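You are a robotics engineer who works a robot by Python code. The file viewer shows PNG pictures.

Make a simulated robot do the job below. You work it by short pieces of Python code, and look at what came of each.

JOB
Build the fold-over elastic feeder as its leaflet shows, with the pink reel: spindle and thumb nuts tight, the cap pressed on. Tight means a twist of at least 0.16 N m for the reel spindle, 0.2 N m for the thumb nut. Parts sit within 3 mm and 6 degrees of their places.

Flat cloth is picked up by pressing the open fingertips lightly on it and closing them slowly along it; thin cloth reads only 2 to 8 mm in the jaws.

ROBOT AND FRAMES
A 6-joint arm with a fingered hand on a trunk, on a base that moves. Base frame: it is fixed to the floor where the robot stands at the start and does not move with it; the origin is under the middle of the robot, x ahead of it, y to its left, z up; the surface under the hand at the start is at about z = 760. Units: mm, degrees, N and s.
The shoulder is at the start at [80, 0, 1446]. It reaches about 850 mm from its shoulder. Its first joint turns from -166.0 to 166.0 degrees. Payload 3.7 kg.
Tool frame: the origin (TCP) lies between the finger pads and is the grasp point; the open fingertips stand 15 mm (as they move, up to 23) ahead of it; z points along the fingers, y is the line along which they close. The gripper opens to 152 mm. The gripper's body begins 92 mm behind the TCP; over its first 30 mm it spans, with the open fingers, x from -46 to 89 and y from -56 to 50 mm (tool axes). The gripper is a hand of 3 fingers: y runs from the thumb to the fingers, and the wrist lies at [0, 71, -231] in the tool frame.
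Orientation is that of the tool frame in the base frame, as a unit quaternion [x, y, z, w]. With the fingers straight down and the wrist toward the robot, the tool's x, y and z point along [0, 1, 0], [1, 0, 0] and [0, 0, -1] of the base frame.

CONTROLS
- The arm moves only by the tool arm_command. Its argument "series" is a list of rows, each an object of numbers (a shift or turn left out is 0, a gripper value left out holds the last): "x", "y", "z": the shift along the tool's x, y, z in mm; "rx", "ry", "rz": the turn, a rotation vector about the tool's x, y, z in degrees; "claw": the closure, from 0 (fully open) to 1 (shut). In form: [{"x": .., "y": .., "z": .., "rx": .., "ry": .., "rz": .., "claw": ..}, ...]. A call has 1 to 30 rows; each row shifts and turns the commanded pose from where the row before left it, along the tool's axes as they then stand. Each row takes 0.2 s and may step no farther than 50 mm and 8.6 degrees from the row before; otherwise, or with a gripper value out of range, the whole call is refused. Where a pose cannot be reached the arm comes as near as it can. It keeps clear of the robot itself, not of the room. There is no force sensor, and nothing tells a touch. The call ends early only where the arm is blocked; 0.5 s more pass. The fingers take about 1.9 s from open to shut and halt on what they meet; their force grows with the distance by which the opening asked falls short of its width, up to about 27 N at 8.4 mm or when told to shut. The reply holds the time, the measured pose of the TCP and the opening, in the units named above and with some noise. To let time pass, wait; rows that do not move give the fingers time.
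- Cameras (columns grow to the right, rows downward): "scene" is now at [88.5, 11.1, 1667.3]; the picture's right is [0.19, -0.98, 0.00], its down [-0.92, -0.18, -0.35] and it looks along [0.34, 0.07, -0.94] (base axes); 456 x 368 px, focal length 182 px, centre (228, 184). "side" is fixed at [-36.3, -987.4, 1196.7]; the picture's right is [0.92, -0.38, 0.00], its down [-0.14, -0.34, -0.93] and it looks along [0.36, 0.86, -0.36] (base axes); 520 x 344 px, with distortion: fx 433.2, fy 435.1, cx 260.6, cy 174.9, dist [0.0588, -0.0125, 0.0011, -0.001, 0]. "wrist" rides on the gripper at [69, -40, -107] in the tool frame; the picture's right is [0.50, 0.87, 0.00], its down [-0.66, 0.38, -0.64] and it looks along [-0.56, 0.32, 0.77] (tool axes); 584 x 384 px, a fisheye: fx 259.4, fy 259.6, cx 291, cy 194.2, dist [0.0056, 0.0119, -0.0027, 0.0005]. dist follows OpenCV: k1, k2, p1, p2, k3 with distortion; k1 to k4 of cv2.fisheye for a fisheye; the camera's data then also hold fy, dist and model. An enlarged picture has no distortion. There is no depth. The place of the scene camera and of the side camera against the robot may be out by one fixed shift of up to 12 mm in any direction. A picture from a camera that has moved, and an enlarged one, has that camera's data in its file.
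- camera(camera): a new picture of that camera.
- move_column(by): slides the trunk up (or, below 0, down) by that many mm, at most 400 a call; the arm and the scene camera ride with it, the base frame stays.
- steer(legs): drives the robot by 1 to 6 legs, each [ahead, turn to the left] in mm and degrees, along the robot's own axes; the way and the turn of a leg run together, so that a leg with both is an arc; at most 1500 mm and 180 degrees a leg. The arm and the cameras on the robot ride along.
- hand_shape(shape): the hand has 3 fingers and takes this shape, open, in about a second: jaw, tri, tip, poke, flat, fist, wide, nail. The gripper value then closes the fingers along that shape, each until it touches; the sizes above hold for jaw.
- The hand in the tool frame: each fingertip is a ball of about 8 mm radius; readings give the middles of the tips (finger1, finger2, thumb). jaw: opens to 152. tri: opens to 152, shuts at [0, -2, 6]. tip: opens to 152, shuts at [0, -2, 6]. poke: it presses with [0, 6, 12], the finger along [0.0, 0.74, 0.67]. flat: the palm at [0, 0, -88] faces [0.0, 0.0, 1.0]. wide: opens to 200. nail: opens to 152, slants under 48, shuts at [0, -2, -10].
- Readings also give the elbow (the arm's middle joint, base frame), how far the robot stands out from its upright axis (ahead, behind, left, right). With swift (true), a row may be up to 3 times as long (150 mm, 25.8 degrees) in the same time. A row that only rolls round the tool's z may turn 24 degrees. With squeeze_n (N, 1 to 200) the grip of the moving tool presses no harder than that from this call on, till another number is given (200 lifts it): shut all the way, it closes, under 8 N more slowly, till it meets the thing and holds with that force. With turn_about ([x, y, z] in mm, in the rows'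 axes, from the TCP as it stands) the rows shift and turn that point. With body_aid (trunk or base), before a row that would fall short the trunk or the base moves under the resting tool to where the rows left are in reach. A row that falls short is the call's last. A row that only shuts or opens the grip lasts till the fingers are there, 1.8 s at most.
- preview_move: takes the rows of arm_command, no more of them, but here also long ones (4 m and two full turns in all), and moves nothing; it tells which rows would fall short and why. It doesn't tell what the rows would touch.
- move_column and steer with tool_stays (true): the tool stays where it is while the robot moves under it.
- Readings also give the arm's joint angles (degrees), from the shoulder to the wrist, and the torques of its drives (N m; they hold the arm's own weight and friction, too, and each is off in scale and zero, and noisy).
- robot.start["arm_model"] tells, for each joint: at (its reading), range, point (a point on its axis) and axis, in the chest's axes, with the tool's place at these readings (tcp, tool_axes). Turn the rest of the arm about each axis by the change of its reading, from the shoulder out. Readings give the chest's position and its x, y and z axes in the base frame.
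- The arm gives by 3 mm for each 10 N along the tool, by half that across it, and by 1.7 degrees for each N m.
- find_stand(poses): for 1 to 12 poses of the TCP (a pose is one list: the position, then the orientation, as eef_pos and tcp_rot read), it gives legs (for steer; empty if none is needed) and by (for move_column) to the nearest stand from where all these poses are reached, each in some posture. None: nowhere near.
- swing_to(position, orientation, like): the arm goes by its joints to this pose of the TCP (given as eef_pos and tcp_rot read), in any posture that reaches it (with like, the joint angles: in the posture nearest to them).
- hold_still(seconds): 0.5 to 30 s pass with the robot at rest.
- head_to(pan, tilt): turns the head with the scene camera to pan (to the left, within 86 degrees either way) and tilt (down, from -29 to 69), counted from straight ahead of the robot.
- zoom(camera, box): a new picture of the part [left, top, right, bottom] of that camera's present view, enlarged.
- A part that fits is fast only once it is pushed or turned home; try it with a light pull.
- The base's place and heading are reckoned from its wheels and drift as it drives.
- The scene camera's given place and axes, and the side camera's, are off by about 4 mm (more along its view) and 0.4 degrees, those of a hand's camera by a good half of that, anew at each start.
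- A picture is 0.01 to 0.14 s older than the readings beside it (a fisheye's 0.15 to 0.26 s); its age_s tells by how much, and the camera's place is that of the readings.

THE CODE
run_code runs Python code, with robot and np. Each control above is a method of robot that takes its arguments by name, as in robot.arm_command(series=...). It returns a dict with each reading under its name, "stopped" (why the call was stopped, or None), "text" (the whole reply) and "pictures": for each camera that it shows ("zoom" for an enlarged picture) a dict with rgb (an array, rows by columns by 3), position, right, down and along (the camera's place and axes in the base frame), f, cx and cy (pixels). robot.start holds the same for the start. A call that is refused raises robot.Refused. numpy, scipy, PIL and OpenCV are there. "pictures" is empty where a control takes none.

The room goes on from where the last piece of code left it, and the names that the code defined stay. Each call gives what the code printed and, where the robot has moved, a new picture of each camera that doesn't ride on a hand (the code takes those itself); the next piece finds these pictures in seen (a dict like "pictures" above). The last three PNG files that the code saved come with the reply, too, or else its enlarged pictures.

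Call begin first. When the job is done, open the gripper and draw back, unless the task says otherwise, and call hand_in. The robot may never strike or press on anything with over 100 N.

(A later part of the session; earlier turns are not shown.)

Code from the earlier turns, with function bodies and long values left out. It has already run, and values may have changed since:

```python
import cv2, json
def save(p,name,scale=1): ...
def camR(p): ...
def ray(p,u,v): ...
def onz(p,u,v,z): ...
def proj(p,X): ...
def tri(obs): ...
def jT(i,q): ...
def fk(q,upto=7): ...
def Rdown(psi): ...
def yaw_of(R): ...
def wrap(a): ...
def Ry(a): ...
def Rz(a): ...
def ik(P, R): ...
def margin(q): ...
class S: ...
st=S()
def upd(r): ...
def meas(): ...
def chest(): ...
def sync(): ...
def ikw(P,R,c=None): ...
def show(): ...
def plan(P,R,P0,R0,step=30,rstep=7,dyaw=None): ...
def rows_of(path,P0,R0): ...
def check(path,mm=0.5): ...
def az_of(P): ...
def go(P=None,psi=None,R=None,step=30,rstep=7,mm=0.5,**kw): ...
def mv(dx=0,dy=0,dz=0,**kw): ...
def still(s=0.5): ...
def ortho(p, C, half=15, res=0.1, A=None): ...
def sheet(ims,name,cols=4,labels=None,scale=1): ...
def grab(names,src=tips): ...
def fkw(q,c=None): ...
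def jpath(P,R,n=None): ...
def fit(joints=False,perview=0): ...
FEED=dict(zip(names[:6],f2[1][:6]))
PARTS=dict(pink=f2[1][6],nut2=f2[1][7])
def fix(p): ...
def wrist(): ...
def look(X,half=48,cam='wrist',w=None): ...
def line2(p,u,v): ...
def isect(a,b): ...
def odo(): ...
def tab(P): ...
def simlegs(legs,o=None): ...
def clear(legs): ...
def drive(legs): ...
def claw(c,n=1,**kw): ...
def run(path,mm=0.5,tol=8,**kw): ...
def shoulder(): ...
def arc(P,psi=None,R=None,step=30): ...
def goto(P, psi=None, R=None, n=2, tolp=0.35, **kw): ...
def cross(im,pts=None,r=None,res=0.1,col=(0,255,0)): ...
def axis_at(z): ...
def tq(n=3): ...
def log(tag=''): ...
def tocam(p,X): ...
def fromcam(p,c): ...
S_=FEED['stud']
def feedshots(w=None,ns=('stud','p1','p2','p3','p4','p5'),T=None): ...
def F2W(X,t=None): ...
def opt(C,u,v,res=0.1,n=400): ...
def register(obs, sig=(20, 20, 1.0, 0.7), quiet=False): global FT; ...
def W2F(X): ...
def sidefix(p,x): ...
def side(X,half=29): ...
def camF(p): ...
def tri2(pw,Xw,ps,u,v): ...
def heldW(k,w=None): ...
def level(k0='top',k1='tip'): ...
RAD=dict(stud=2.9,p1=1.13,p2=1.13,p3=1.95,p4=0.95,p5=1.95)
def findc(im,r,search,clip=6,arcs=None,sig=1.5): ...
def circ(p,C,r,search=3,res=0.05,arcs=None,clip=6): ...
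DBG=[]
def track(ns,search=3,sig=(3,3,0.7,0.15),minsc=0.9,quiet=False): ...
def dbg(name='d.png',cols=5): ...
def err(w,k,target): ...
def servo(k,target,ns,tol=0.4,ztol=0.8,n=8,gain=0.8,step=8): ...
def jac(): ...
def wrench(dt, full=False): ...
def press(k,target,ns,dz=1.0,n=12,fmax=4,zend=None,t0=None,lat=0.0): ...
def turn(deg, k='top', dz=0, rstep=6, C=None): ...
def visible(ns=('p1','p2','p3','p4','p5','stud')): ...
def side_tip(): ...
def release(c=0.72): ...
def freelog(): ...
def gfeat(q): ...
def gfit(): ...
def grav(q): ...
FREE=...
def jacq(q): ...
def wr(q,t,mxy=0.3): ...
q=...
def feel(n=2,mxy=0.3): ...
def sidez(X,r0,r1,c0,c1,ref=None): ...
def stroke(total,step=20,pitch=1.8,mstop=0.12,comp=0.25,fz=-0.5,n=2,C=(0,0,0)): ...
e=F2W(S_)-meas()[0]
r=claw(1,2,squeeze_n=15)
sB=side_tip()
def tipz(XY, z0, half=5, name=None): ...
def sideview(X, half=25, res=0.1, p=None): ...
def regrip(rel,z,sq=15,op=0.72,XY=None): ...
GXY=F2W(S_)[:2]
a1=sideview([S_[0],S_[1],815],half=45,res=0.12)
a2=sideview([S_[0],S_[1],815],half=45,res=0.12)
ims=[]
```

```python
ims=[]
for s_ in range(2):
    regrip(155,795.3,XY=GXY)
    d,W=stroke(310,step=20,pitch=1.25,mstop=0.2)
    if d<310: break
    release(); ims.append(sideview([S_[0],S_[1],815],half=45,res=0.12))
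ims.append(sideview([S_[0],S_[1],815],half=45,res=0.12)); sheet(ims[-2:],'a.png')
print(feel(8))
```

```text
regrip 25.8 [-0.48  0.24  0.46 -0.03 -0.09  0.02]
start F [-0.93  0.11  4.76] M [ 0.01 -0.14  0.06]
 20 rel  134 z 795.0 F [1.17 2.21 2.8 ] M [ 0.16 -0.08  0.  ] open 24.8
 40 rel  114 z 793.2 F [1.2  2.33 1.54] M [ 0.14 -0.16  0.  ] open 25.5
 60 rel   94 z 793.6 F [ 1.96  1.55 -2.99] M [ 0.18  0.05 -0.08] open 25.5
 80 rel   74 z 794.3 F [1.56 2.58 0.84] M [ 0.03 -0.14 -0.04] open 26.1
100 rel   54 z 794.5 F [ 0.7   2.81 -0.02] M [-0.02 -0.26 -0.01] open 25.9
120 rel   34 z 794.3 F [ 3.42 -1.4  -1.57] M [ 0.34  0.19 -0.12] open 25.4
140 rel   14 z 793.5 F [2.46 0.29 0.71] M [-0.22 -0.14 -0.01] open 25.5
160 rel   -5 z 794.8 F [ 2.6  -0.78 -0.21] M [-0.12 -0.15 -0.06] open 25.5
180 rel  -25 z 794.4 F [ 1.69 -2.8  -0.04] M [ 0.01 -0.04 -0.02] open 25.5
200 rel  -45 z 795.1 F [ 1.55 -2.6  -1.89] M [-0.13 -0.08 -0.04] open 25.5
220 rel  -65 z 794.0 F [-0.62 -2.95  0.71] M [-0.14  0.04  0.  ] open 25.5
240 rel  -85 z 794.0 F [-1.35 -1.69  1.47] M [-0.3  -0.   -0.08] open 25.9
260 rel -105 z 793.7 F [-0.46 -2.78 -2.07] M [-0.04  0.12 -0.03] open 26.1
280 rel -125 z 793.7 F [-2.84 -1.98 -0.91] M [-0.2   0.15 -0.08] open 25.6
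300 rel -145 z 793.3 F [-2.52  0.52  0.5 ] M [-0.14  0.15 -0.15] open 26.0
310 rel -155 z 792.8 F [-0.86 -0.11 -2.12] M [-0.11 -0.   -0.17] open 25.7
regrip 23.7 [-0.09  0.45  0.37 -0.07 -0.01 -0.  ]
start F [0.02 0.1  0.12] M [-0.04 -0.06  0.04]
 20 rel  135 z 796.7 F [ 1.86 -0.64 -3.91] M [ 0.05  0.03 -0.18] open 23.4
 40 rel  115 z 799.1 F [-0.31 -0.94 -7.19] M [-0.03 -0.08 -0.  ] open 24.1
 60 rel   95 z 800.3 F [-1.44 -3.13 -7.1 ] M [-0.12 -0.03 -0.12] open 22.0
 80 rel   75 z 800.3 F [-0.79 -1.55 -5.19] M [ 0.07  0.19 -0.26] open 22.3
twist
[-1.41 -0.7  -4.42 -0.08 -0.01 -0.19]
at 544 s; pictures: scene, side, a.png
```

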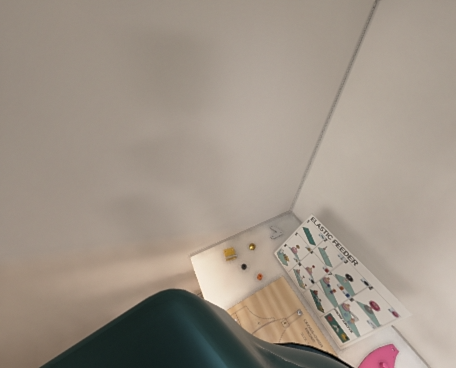

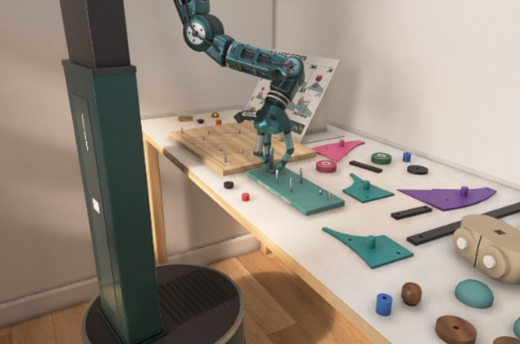

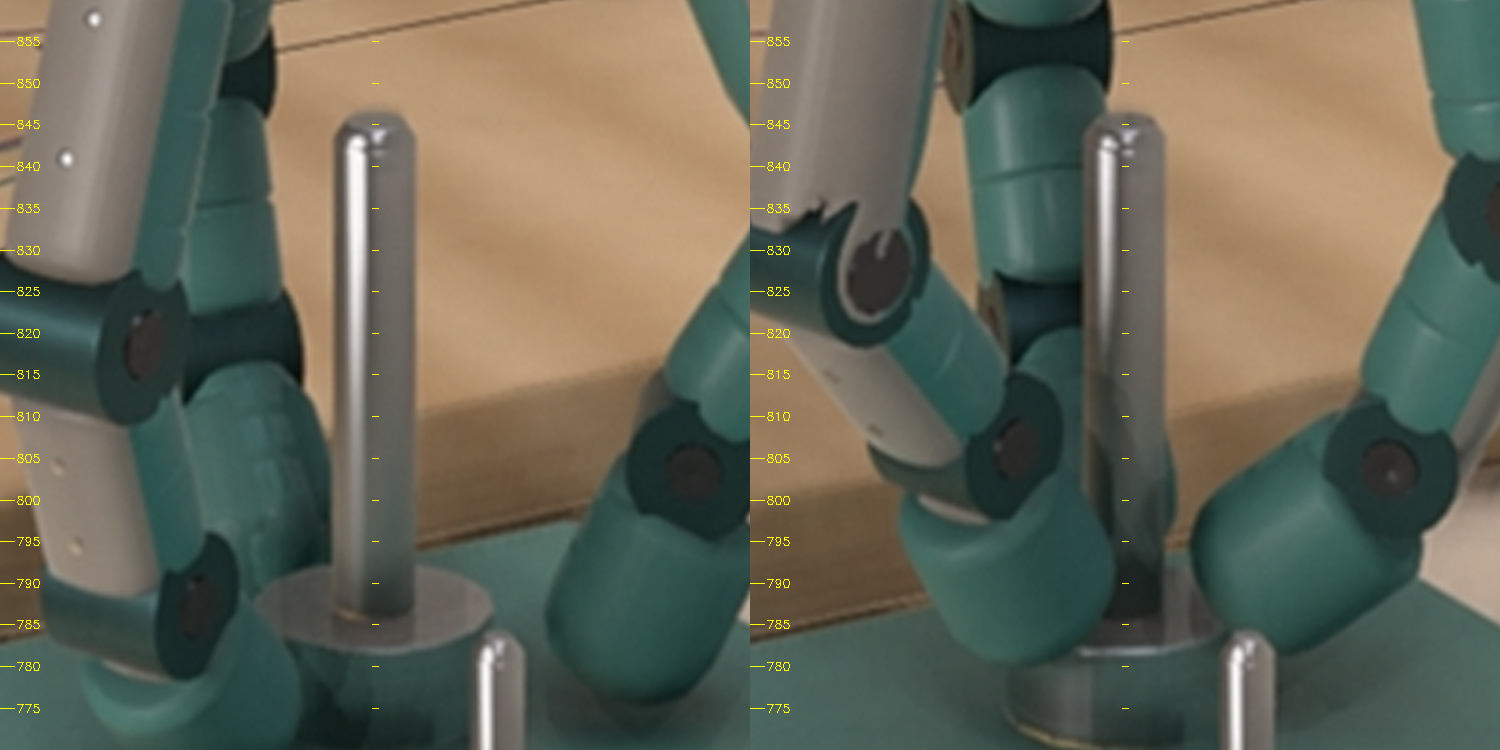

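```python
release(0.7); sync(); cur=wrap(yaw_of(st.R)-az_of(st.P)); turn(150-cur,C=[0,0,0]); goto(np.r_[GXY,795])
w=track(['p1','p3']); DBG.clear(); GXY=F2W(S_)[:2]; goto(np.r_[GXY,795]); print(st.last['fingertips'])
def touchdown(n=8,dz=0.7,f=1.8):
    W0=feel(3)
    for i in range(n):
        mv(dz=-dz); W=feel(2)-W0; print('z %.1f'%meas()[0][2],'Fz %.1f'%W[2],st.last['opening'])
        if W[2]<-f: return True
    return False
touchdown()
def collar(zc=786.8):
    w=wrist(); z=look(F2W([S_[0],S_[1],zc]),w=w); return ortho(z,F2W([S_[0],S_[1],zc]),20,0.1)
save(collar(),'a.png',2); save(sideview([S_[0],S_[1],815],half=45,res=0.12),'b.png')
```

```text
FT [-7.25  3.7   0.48  0.19] res [0.01 0.02]
[[26.7, 15.8, 5.7], [-27.0, 16.0, 6.3], [0.8, -31.2, 6.3]]
z 793.7 Fz 0.8 46.8
z 793.7 Fz 0.9 46.8
z 792.0 Fz 0.0 46.8
z 792.7 Fz -0.5 45.7
z 792.3 Fz -3.0 46.4
at 561 s; pictures: scene, side, a.png, b.png
```

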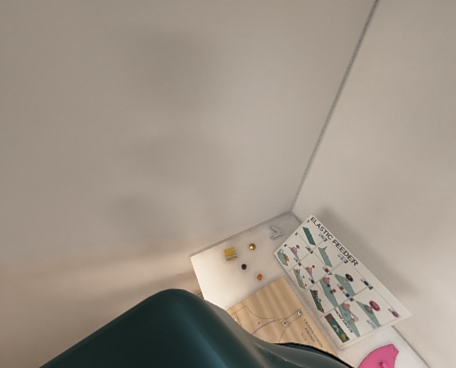

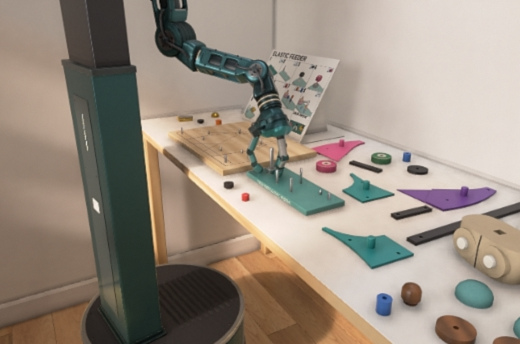

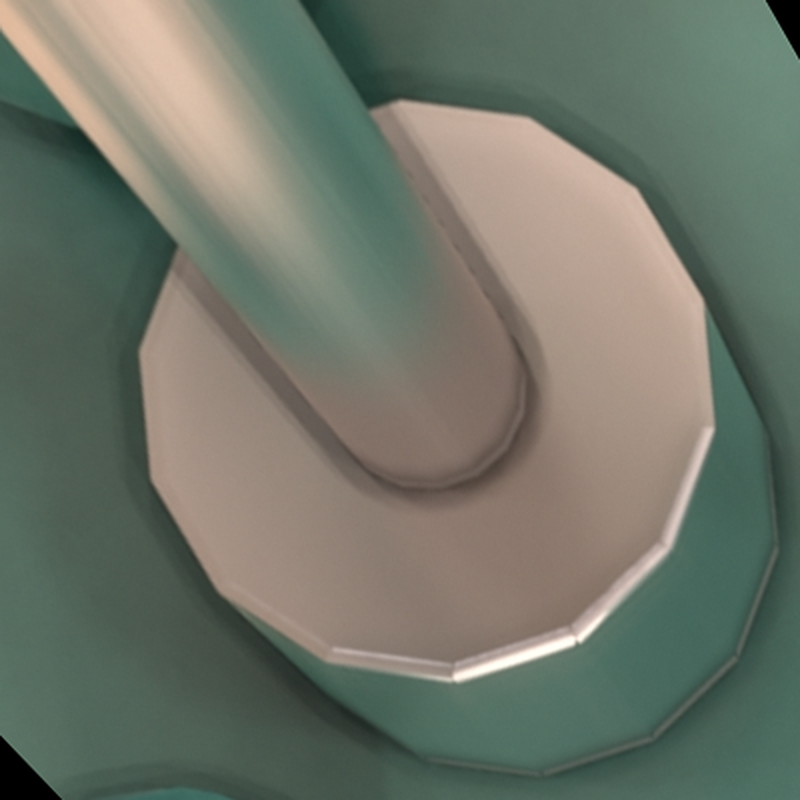

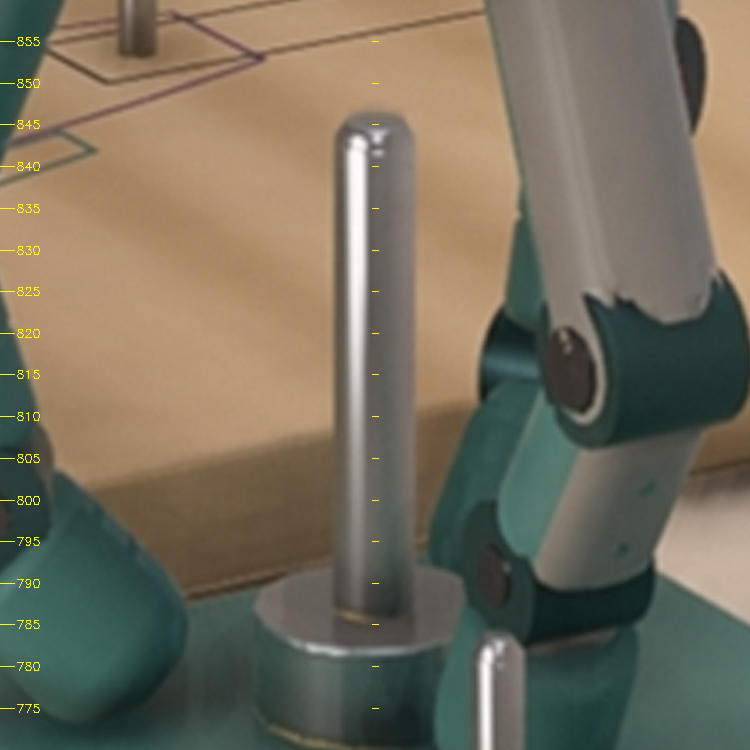

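```python
def polyfit_(p,C,r,N=14,search=2.5,res=0.1,ph0=None):
    im=ortho(p,C,r+search+2,res); n=im.shape[0]; f=cv2.GaussianBlur(im.astype(np.float32),(0,0),1.2)
    gx=cv2.Sobel(f,cv2.CV_32F,1,0)/8; gy=cv2.Sobel(f,cv2.CV_32F,0,1)/8; s=int(search/res); ci=n//2; best=(-1,)
    for ph in np.arange(0,360/N,1.0):
        acc=np.zeros((2*s+1,2*s+1),np.float32); cnt=0
        for k in range(N):
            a0,a1=np.radians(ph+k*360/N),np.radians(ph+(k+1)*360/N); am=(a0+a1)/2; ca,sa=np.cos(am),np.sin(am)
            for t in (0.1,0.3,0.7,0.9):
                x=r/res*((1-t)*np.cos(a0)+t*np.cos(a1)); y=r/res*((1-t)*np.sin(a0)+t*np.sin(a1))
                GX=cv2.getRectSubPix(gx,(2*s+1,2*s+1),(ci+x,ci+y));GY=cv2.getRectSubPix(gy,(2*s+1,2*s+1),(ci+x,ci+y))
                acc+=np.sqrt(np.clip(np.linalg.norm(GX*ca+GY*sa,axis=2)-4*np.linalg.norm(-GX*sa+GY*ca,axis=2),0,6)); cnt+=1
        v,u=np.unravel_index(acc.argmax(),acc.shape)
        if acc.max()/cnt>best[0]: best=(acc.max()/cnt,ph,ci+u-s,ci+v-s)
    sc,ph,u,v=best; pts=np.array([[u+r/res*np.cos(np.radians(ph+k*360/N)),v+r/res*np.sin(np.radians(ph+k*360/N))] for k in range(N)])
    d=im.copy()
    for q in pts: cv2.circle(d,(int(q[0]),int(q[1])),3,(0,255,0),1)
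    return opt(C,u,v,res,n),ph,sc,d
def phase(Cw,r):
    z=look(Cw); X,ph,sc,d=polyfit_(z,Cw,r); DBG.append((cv2.resize(d,(300,300)),f'ph {ph} {sc:.2f}')); return X,ph
Cw=F2W([S_[0],S_[1],786.8]); X,ph=phase(Cw,14.45); print(X-Cw,ph,X-meas()[0])
e=X-meas()[0]; mv(e[0],e[1],1.0); print(feel(3),meas()[0])
claw(1,1,squeeze_n=5); r=claw(1,2,squeeze_n=22); W=feel(4); print(r['opening'],st.last['fingertips'],W)
def tighten(Cw,r,steps=8,d=4,mgoal=0.3,n=6,comp=0.15,fz=-2,zcomp=0.0):
    W=feel(n); out=[]
    for i in range(steps):
        adj=np.clip(-(W[:3]-[0,0,fz])*[comp,comp,zcomp],-0.8,0.8)
        run([(st.P+adj,Rz(-d)@st.R)]); W=feel(n,mxy=0.5); X,ph=phase(Cw,r)
        print('yaw %.1f z %.1f'%(yaw_of(meas()[1]),meas()[0][2]),'phase',ph,'F',W[:3],'M',W[3:],'open',st.last['opening'])
        if -W[5]>mgoal: break
    return W
tighten(X,14.45,steps=7,mgoal=0.3)
dbg(cols=4); save(sideview([S_[0],S_[1],815],half=45,res=0.12),'b.png')
```

```text
[ 0.35 -1.25  0.  ] 7.0 [ 0.01 -0.79 -5.02]
[ 0.09 -0.02 -0.76  0.   -0.02  0.02] [401.6   5.6 791.9]
25.3 [[18.0, 10.1, 5.6], [-16.0, 9.2, 5.2], [-0.5, -18.1, 5.3]] [-0.21 -0.56  4.94  0.02  0.04 -0.01]
yaw 92.4 z 791.4 phase 8.0 F [-1.09 -0.81  3.29] M [-0.03 -0.09 -0.12] open 25.1
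yaw 89.1 z 791.5 phase 7.0 F [-2.39 -1.45  2.89] M [-0.16  0.06 -0.33] open 24.9
at 578 s; pictures: scene, side, d.png, b.png
```

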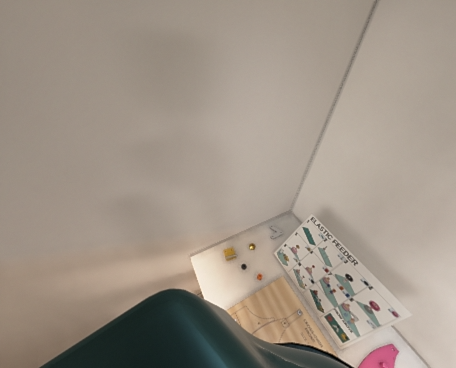

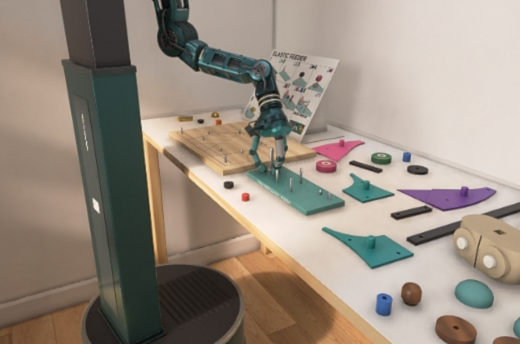

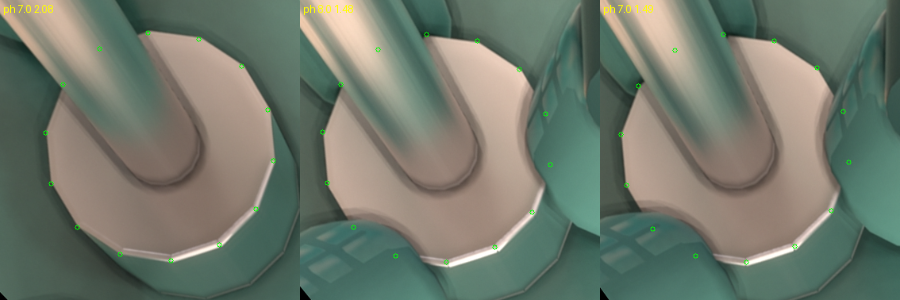

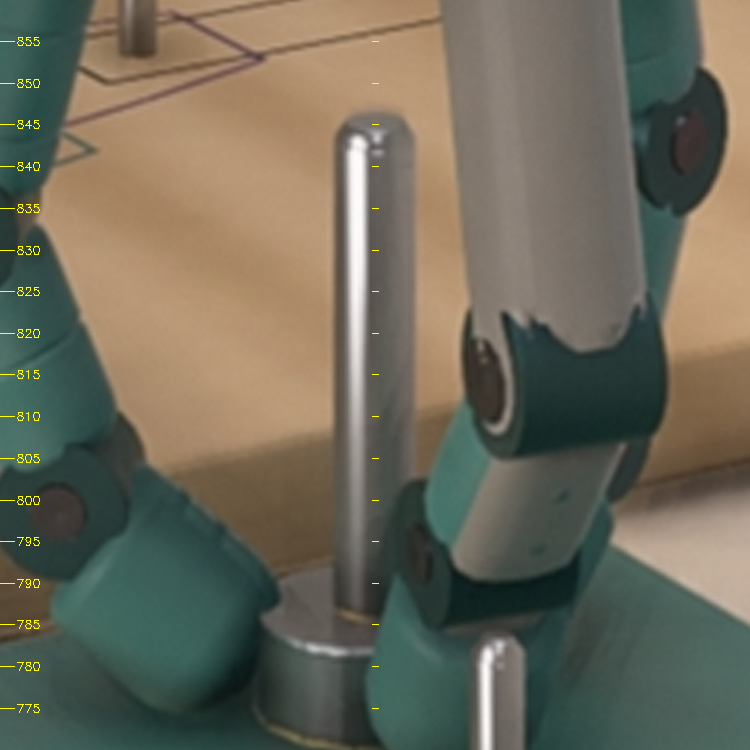

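```python
run([(st.P+[0.3,0.2,0.8],Rz(-1.5)@st.R)]); W=feel(10,mxy=0.5); print(W,meas()[0],phase(X,14.45)[1])
run([(st.P+[0,0,-0.5],Rz(7)@st.R)]); print(feel(3))
release(0.7); print(phase(X,14.45)[1]); DBG.clear()
mv(dz=105,step=12); still()
save(sideview([S_[0],S_[1],810],half=45,res=0.12),'b.png')
save(side([430,-90,790],half=50),'a.png',2)
w=wrist(); save(w,'c.png',2)
```

```text
[-2.49 -1.41  4.94 -0.18  0.1  -0.36] [402.    6.2 791.8] 9.0
[-3.18 -1.63  5.05 -0.17  0.09  0.05]
7.0
at 592 s; pictures: scene, side, b.png, a.png, c.png
```

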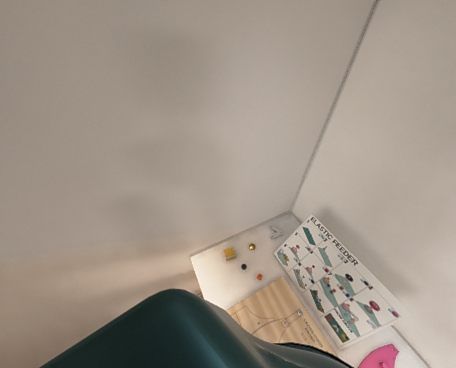

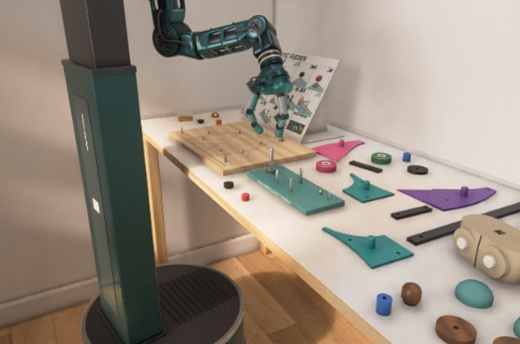

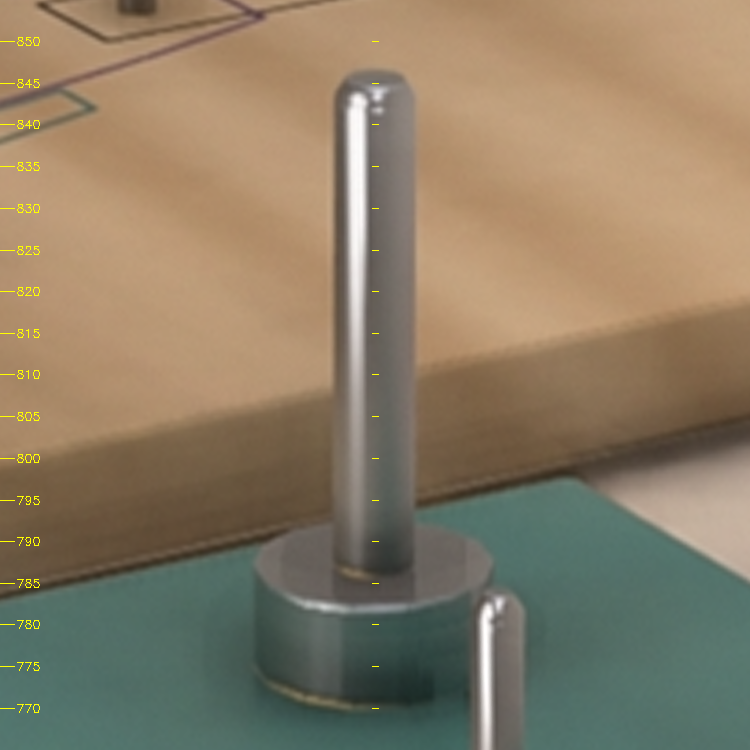

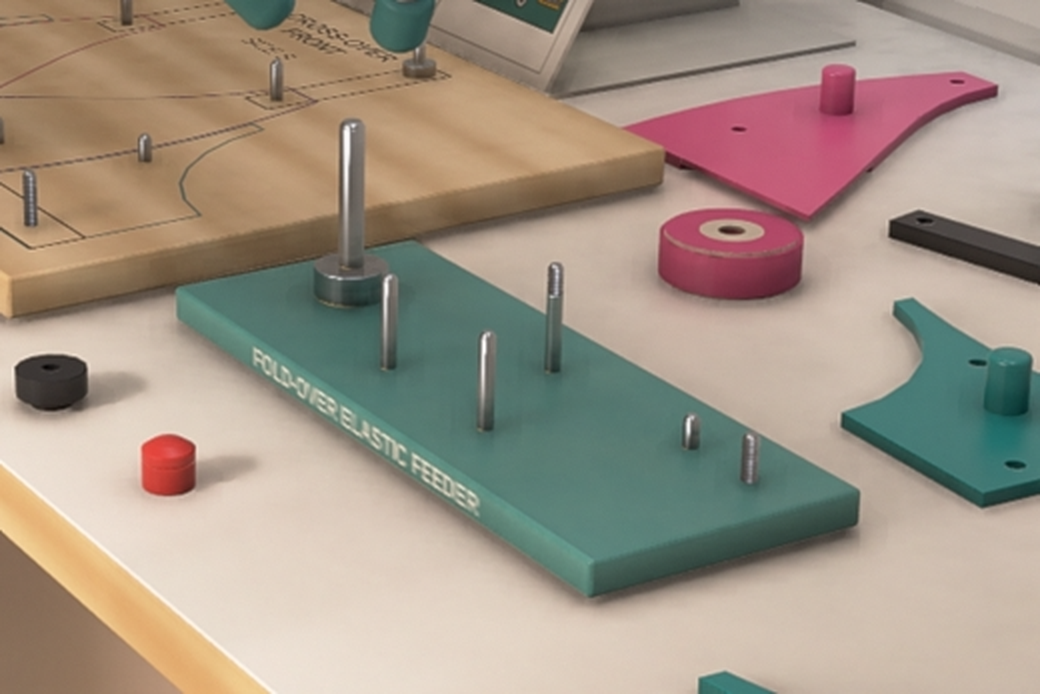

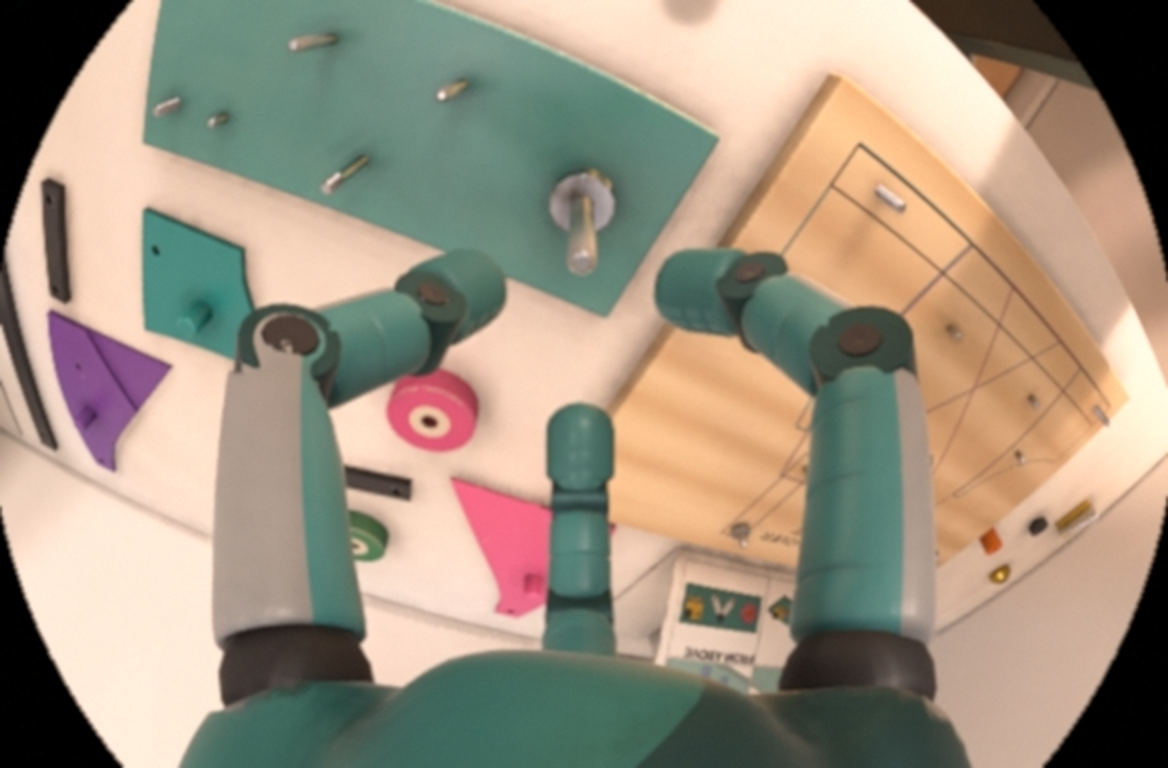

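```python
FEED['sp']=np.array([S_[0],S_[1],845.0]); RAD['sp']=3.25
print(track(['p1','p2','p3','sp']) is None); z=look(F2W(FEED['sp'])); X,sc,d=circ(z,F2W(FEED['sp']),3.25); print(W2F(X)-FEED['sp']); DBG.append((cv2.resize(d,(240,240)),'sp')); dbg()
def route(x,y,h,cmin=60):
    o=odo(); best=None
    for b in range(0,401,25):
        for f in range(0,301,25):
            A=o[:2]-b*Rz(o[2])[:2,0]; B=np.array([x,y])-f*Rz(h)[:2,0]; D=B-A; L=np.linalg.norm(D); a=np.degrees(np.arctan2(D[1],D[0]))
            for sg in (1,-1):
                aa=a if sg>0 else a+180; t1,t2=wrap(aa-o[2]),wrap(h-aa)
                if max(abs(t1),abs(t2))>110: continue
                cost=b+f+L+3*(abs(t1)+abs(t2))+60*((b>0)+(f>0))
                if best and cost>=best[0]: continue
                legs=[l for l in [[-b,0],[0,t1],[sg*L,0],[0,t2],[f,0]] if abs(l[0])>1 or abs(l[1])>0.3]
                m,e=clear(legs)
                if m['col']>=cmin and m['leg']>30 and m['wall']>45 and m['handwall']>140: best=(cost,legs,m)
    return best
def tuck(azrel=0,z=950,rel=135,r=340):
    s=shoulder(); a=odo()[2]+azrel; sync()
    if st.P[2]<z-60: mv(dz=z-60-st.P[2],step=20)
    side_=np.sign(wrap(yaw_of(st.R)-az_of(st.P)))
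    arc([s[0]+r*np.cos(np.radians(a)),s[1]+r*np.sin(np.radians(a)),z],psi=a+rel*side_); still()
tuck(); show()
b=route(205,-30,0); print(b)
```

```text
FT [-6.87  3.52 -0.03  0.12] res [0.13 0.1  0.01 0.04]
False
[0.04 0.05 0.  ]
t 596.5 P [531.8 366.5 952.2] yaw 150.7 err [ 1.84 -1.31  2.2 ] [0.1  0.06 0.37] open 45.5 q [-9.1, 1.1, 0.0, 113.4, -31.2, -88.6, -132.7] chest [124.8, 257.0, 1446.7]
(np.float64(1065.1635558403598), [[-50, 0], [0, np.float64(50.56597940922396)], [np.float64(-295.8676793850161), 0], [0, np.float64(-65.86597940922395)], [250, 0]], {'col': 62, 'leg': 162, 'wall': 209, 'handwall': 163, 'handfwd': 620})
at 597 s; pictures: scene, side, d.png
```

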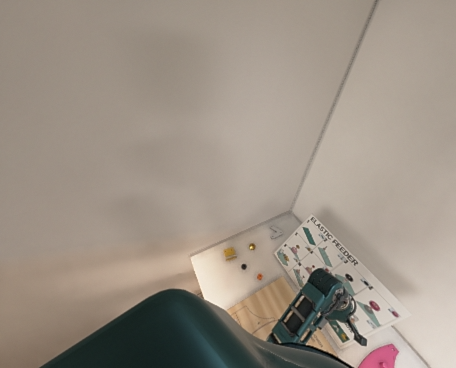

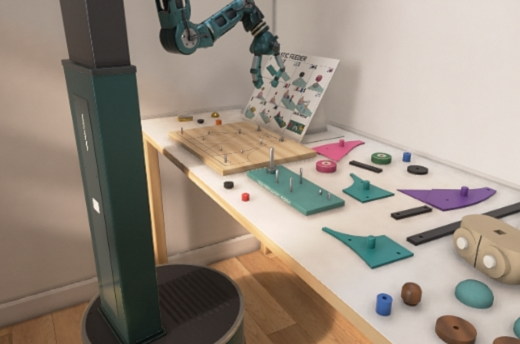

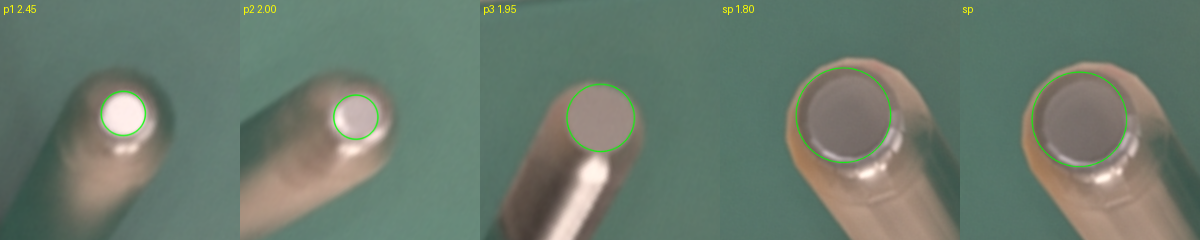

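```python
drive(b[1])
upd(robot.head_to(pan=0,tilt=50))
def column(H):
    by=H-chest()[0][2]
    if abs(by)>5:
        upd(robot.move_column(by=float(by))); still(); sync()
def column_stay(H):
    by=H-chest()[0][2]
    if abs(by)>5:
        upd(robot.move_column(by=float(by),tool_stays=True)); still(); sync()
D0=np.array([793,-104,765.])
for H in (1446,1350,1300,1250,1200):
    cp,cR=chest(); c=(np.array([cp[0],cp[1],H]),cR)
    print(H,[(r,[None if (q:=ikw([D0[0],D0[1],z],Rdown(az_of(D0)+r),c)) is None else round(float(margin(q))) for z in (770,880)]) for r in (120,135,150,160)])
```

```text
{'col': 62, 'leg': 162, 'wall': 209, 'handwall': 163, 'handfwd': 620} [205. -30.  -0.]
odo [217.2 -25.    0.3]
t 606.0 P [637.4 -26.8 952.6] yaw 135.6 err [0. 0. 0.] [0. 0. 0.] open 45.5 q [-9.0, 0.9, 0.0, 113.6, -31.1, -88.3, -132.5] chest [219.5, -27.1, 1445.3]
1446 [(120, [None, 45]), (135, [None, 52]), (150, [None, 35]), (160, [None, 22])]
1350 [(120, [41, 28]), (135, [49, 34]), (150, [37, 26]), (160, [23, 15])]
1300 [(120, [38, 20]), (135, [45, 26]), (150, [31, 22]), (160, [19, 12])]
1250 [(120, [29, 13]), (135, [36, 19]), (150, [27, 19]), (160, [16, 10])]
1200 [(120, [22, 7]), (135, [28, 12]), (150, [23, 15]), (160, [13, 8])]
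at 608 s; pictures: scene, side
```

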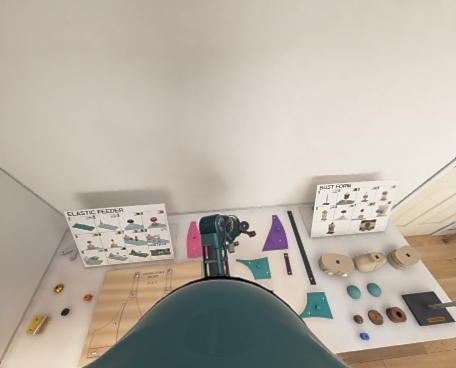

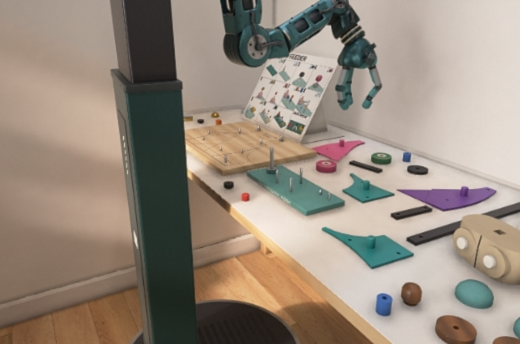

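```python
go([775,-100,985],psi=az_of(D0)+140); column(1325); show(); 
FREE.append((np.array(st.last['joint angles']),tq(3)))
w=wrist(); save(w,'a.png',2)
zA=look(D0,half=60,w=w); save(zA,'b.png',1.5)
sA=side(D0,half=29); save(sA,'c.png',2)
```

```text
t 612.4 P [773.7 -97.8 864. ] yaw 131.2 err [0. 0. 0.] [0. 0. 0.] open 45.5 q [2.9, 24.8, 0.0, 86.5, -27.8, -82.5, -137.0] chest [216.4, -27.5, 1326.0]
at 613 s; pictures: scene, side, a.png, b.png, c.png
```

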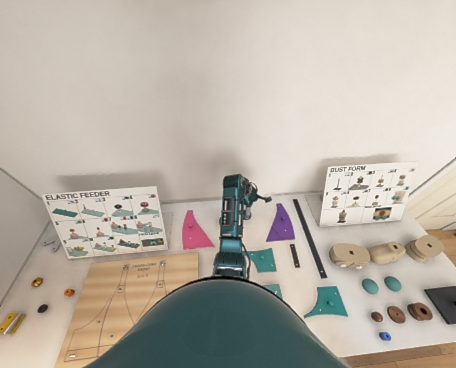

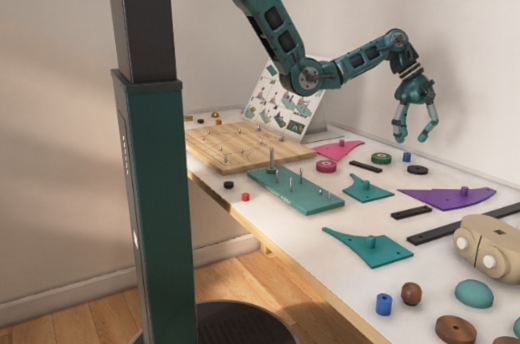

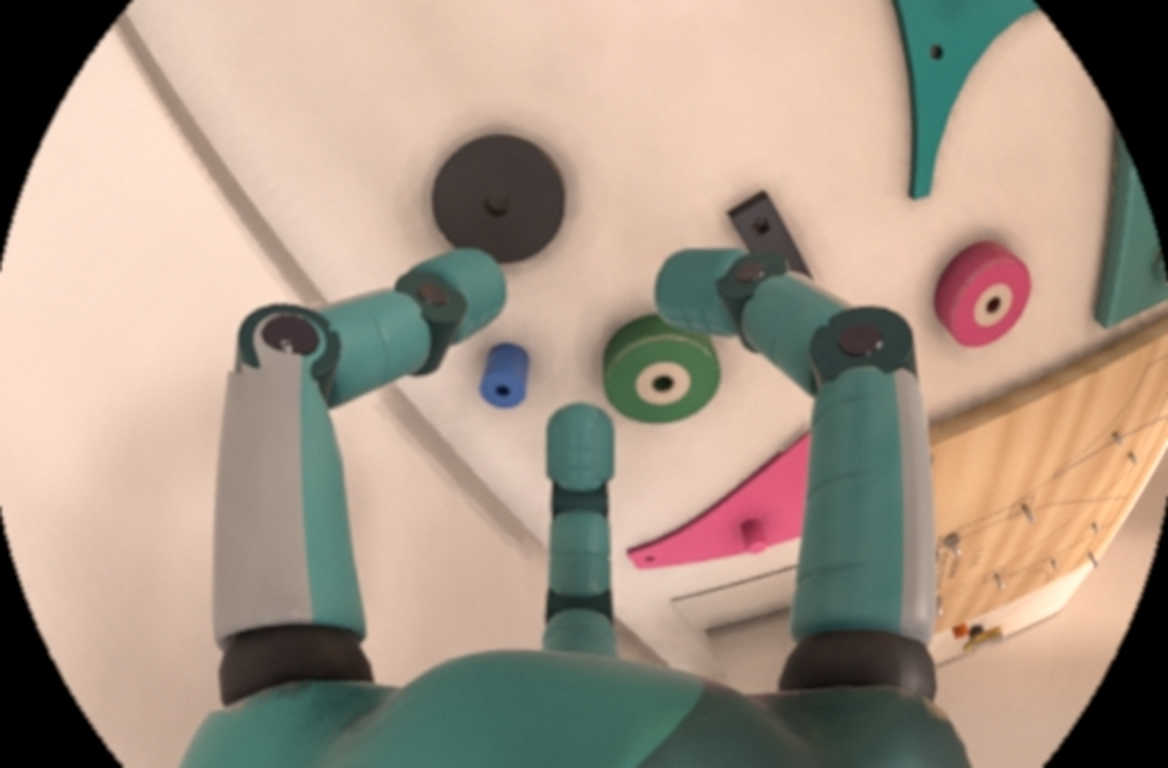

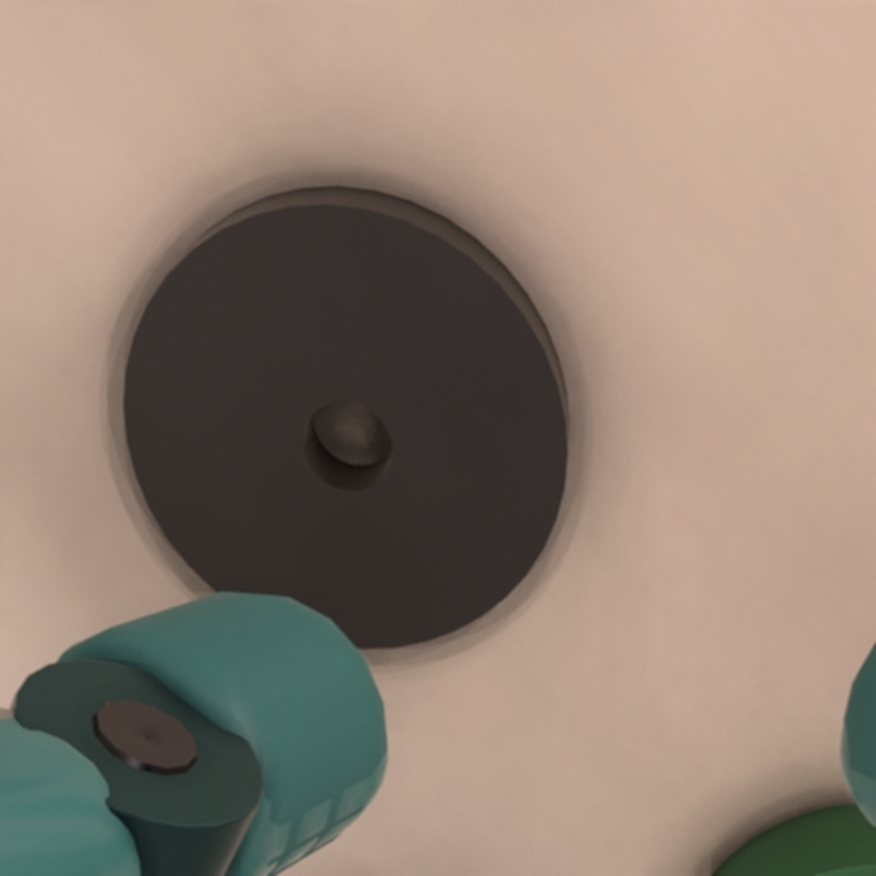

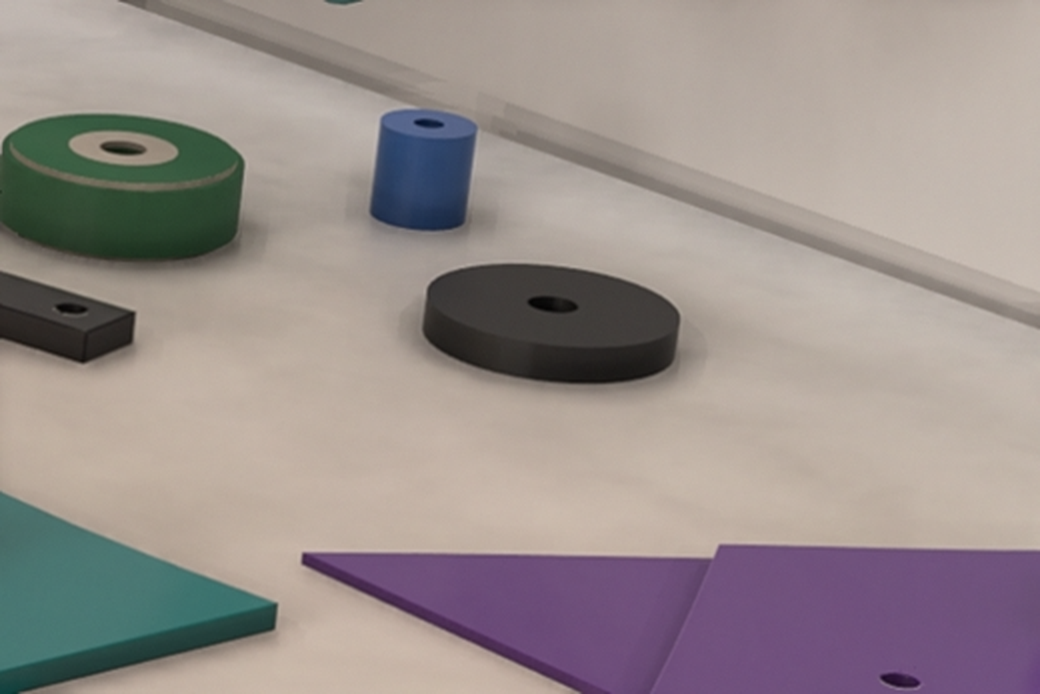

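```python
ZT=759.3   # table height as the hand camera sees it
def radial(p,C,rmin,rmax,res=0.05,name=None):
    im=ortho(p,C,rmax+1,res); n=im.shape[0]; f=cv2.GaussianBlur(im.astype(np.float32),(0,0),1.5)
    pol=cv2.warpPolar(f,(int(n/2),360),((n-1)/2,(n-1)/2),n/2,cv2.WARP_POLAR_LINEAR); g=np.linalg.norm(np.diff(pol,axis=1),axis=2)
    s=np.sqrt(np.clip(g,0,6)).mean(0); r=(np.arange(len(s))+0.5)*res; m=(r>rmin); return r[m][s[m].argmax()]
def fitcirc(p,C,r0,dr=1.5,search=4,res=0.1,tag='',arcs=None):
    best=None
    for r in np.arange(r0-dr,r0+dr+1e-6,0.15 if dr<2 else 0.3):
        X,sc,d=circ(p,C,r,search,res,arcs=arcs)
        if best is None or sc>best[2]: best=(X,r,sc,d)
    DBG.append((cv2.resize(best[3],(300,300)),f'{tag} r {best[1]:.2f} {best[2]:.2f}')); return best[0],best[1]
C=onz(zA,347/1.5,430/1.5,ZT+8); X,r=fitcirc(zA,C,27.5,2.4,tag='disc'); print(X,r)
PARTS['blue1']=onz(w,502/2,390/2,ZT+25); print('blue1',PARTS['blue1'],'pink',onz(w,993/2,305/2,779))
claw(0.52,3)
goto([X[0],X[1],805],psi=148,step=20); show()
zB=look(X,half=75); X,r=fitcirc(zB,X,r,0.6,tag='disc'); print(X,r,X-axis_at(X[2]))
goto([X[0],X[1],779],psi=148,step=8)
zB=look(X,half=85); X,r=fitcirc(zB,X,r,0.6,tag='disc'); print(X,r,X-axis_at(X[2]))
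dbg(); save(wrist(),'a.png',2); save(side(D0,half=29),'c.png',2)
```

```text
[ 804.29 -114.55  767.3 ] 28.10000000000001
blue1 [834.78 -34.45 784.3 ] pink [576.47  -4.37 779.  ]
t 617.5 P [ 803.9 -113.7  804.7] yaw 147.8 err [-0.39  0.85 -0.3 ] [-0.17  0.3  -0.2 ] open 72.1 q [6.7, 27.3, 0.0, 69.3, -18.9, -61.2, -150.3] chest [216.3, -27.5, 1326.0]
[ 803.8  -115.49  767.3 ] 27.950000000000003 [ 0.1  -1.68  0.  ]
[ 804.75 -113.34  767.3 ] 28.249999999999993 [0.41 2.38 0.  ]
at 620 s; pictures: scene, side, d.png, a.png, c.png
```

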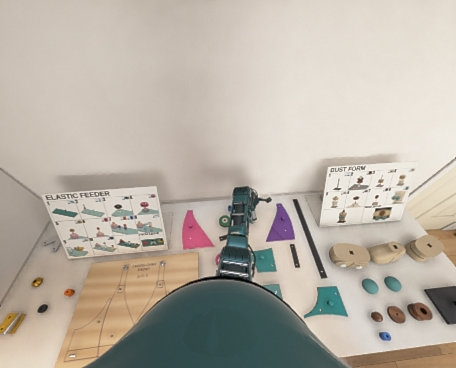

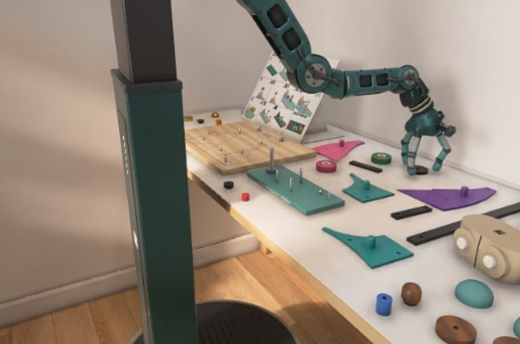

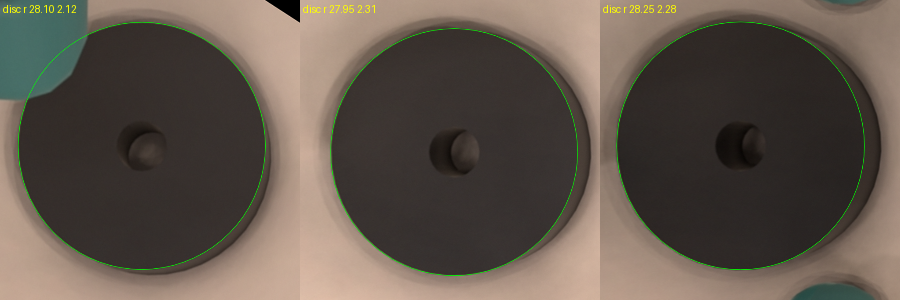

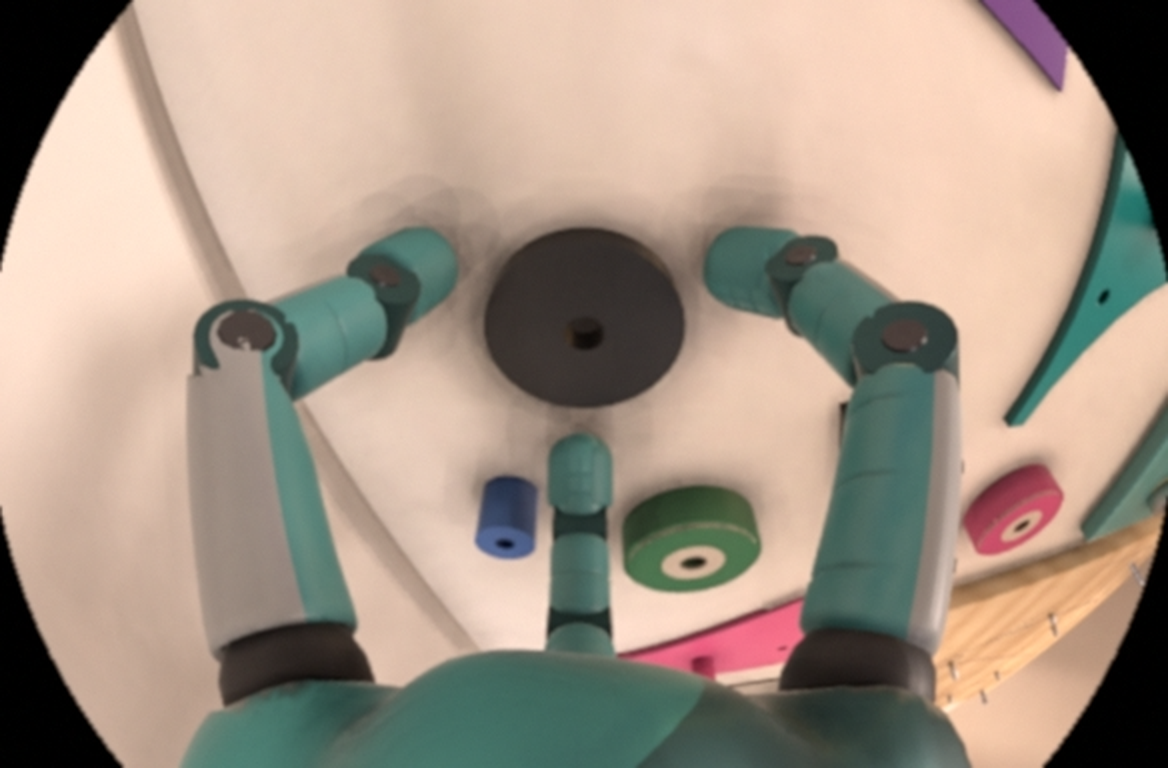

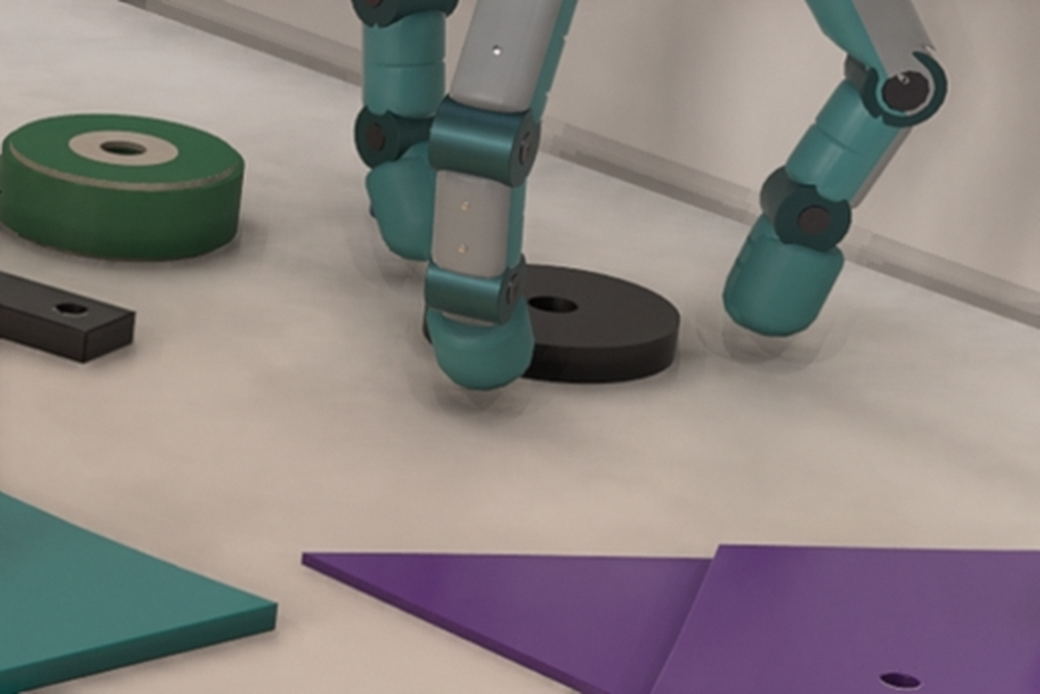

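```python
mv(0.3,1.6,0); claw(0.57,2); touchdown(n=10,dz=0.8,f=1.2)
r=claw(1,1,squeeze_n=4); print(r['opening'],r['fingertips'],feel(2))
r=claw(1,2,squeeze_n=9); print(r['opening'],r['fingertips'],feel(2))
mv(dz=25,step=5); still(); print(st.last['opening'],st.last['fingertips'],feel(2))
save(wrist(),'a.png',2); save(side(D0+[0,0,15],half=29),'c.png',2)
```

```text
z 780.0 Fz -0.4 65.8
z 777.8 Fz 0.0 65.8
z 777.8 Fz 0.2 65.8
z 776.8 Fz -0.4 65.8
z 775.6 Fz -0.6 66.0
z 775.6 Fz -2.1 66.3
51.2 [[29.9, 17.3, 6.7], [-27.8, 15.9, 6.2], [-0.1, -32.7, 6.5]] [-0.8  -0.16 -1.25 -0.07 -0.17  0.02]
50.0 [[29.9, 17.3, 6.7], [-27.8, 15.9, 6.2], [-0.1, -32.7, 6.5]] [ 1.24 -0.03 -1.7   0.06  0.1  -0.01]
50.0 [[29.9, 17.3, 6.7], [-27.8, 15.9, 6.2], [-0.1, -32.7, 6.5]] [-0.3   0.15  0.54 -0.03 -0.05 -0.02]
at 638 s; pictures: scene, side, a.png, c.png
```

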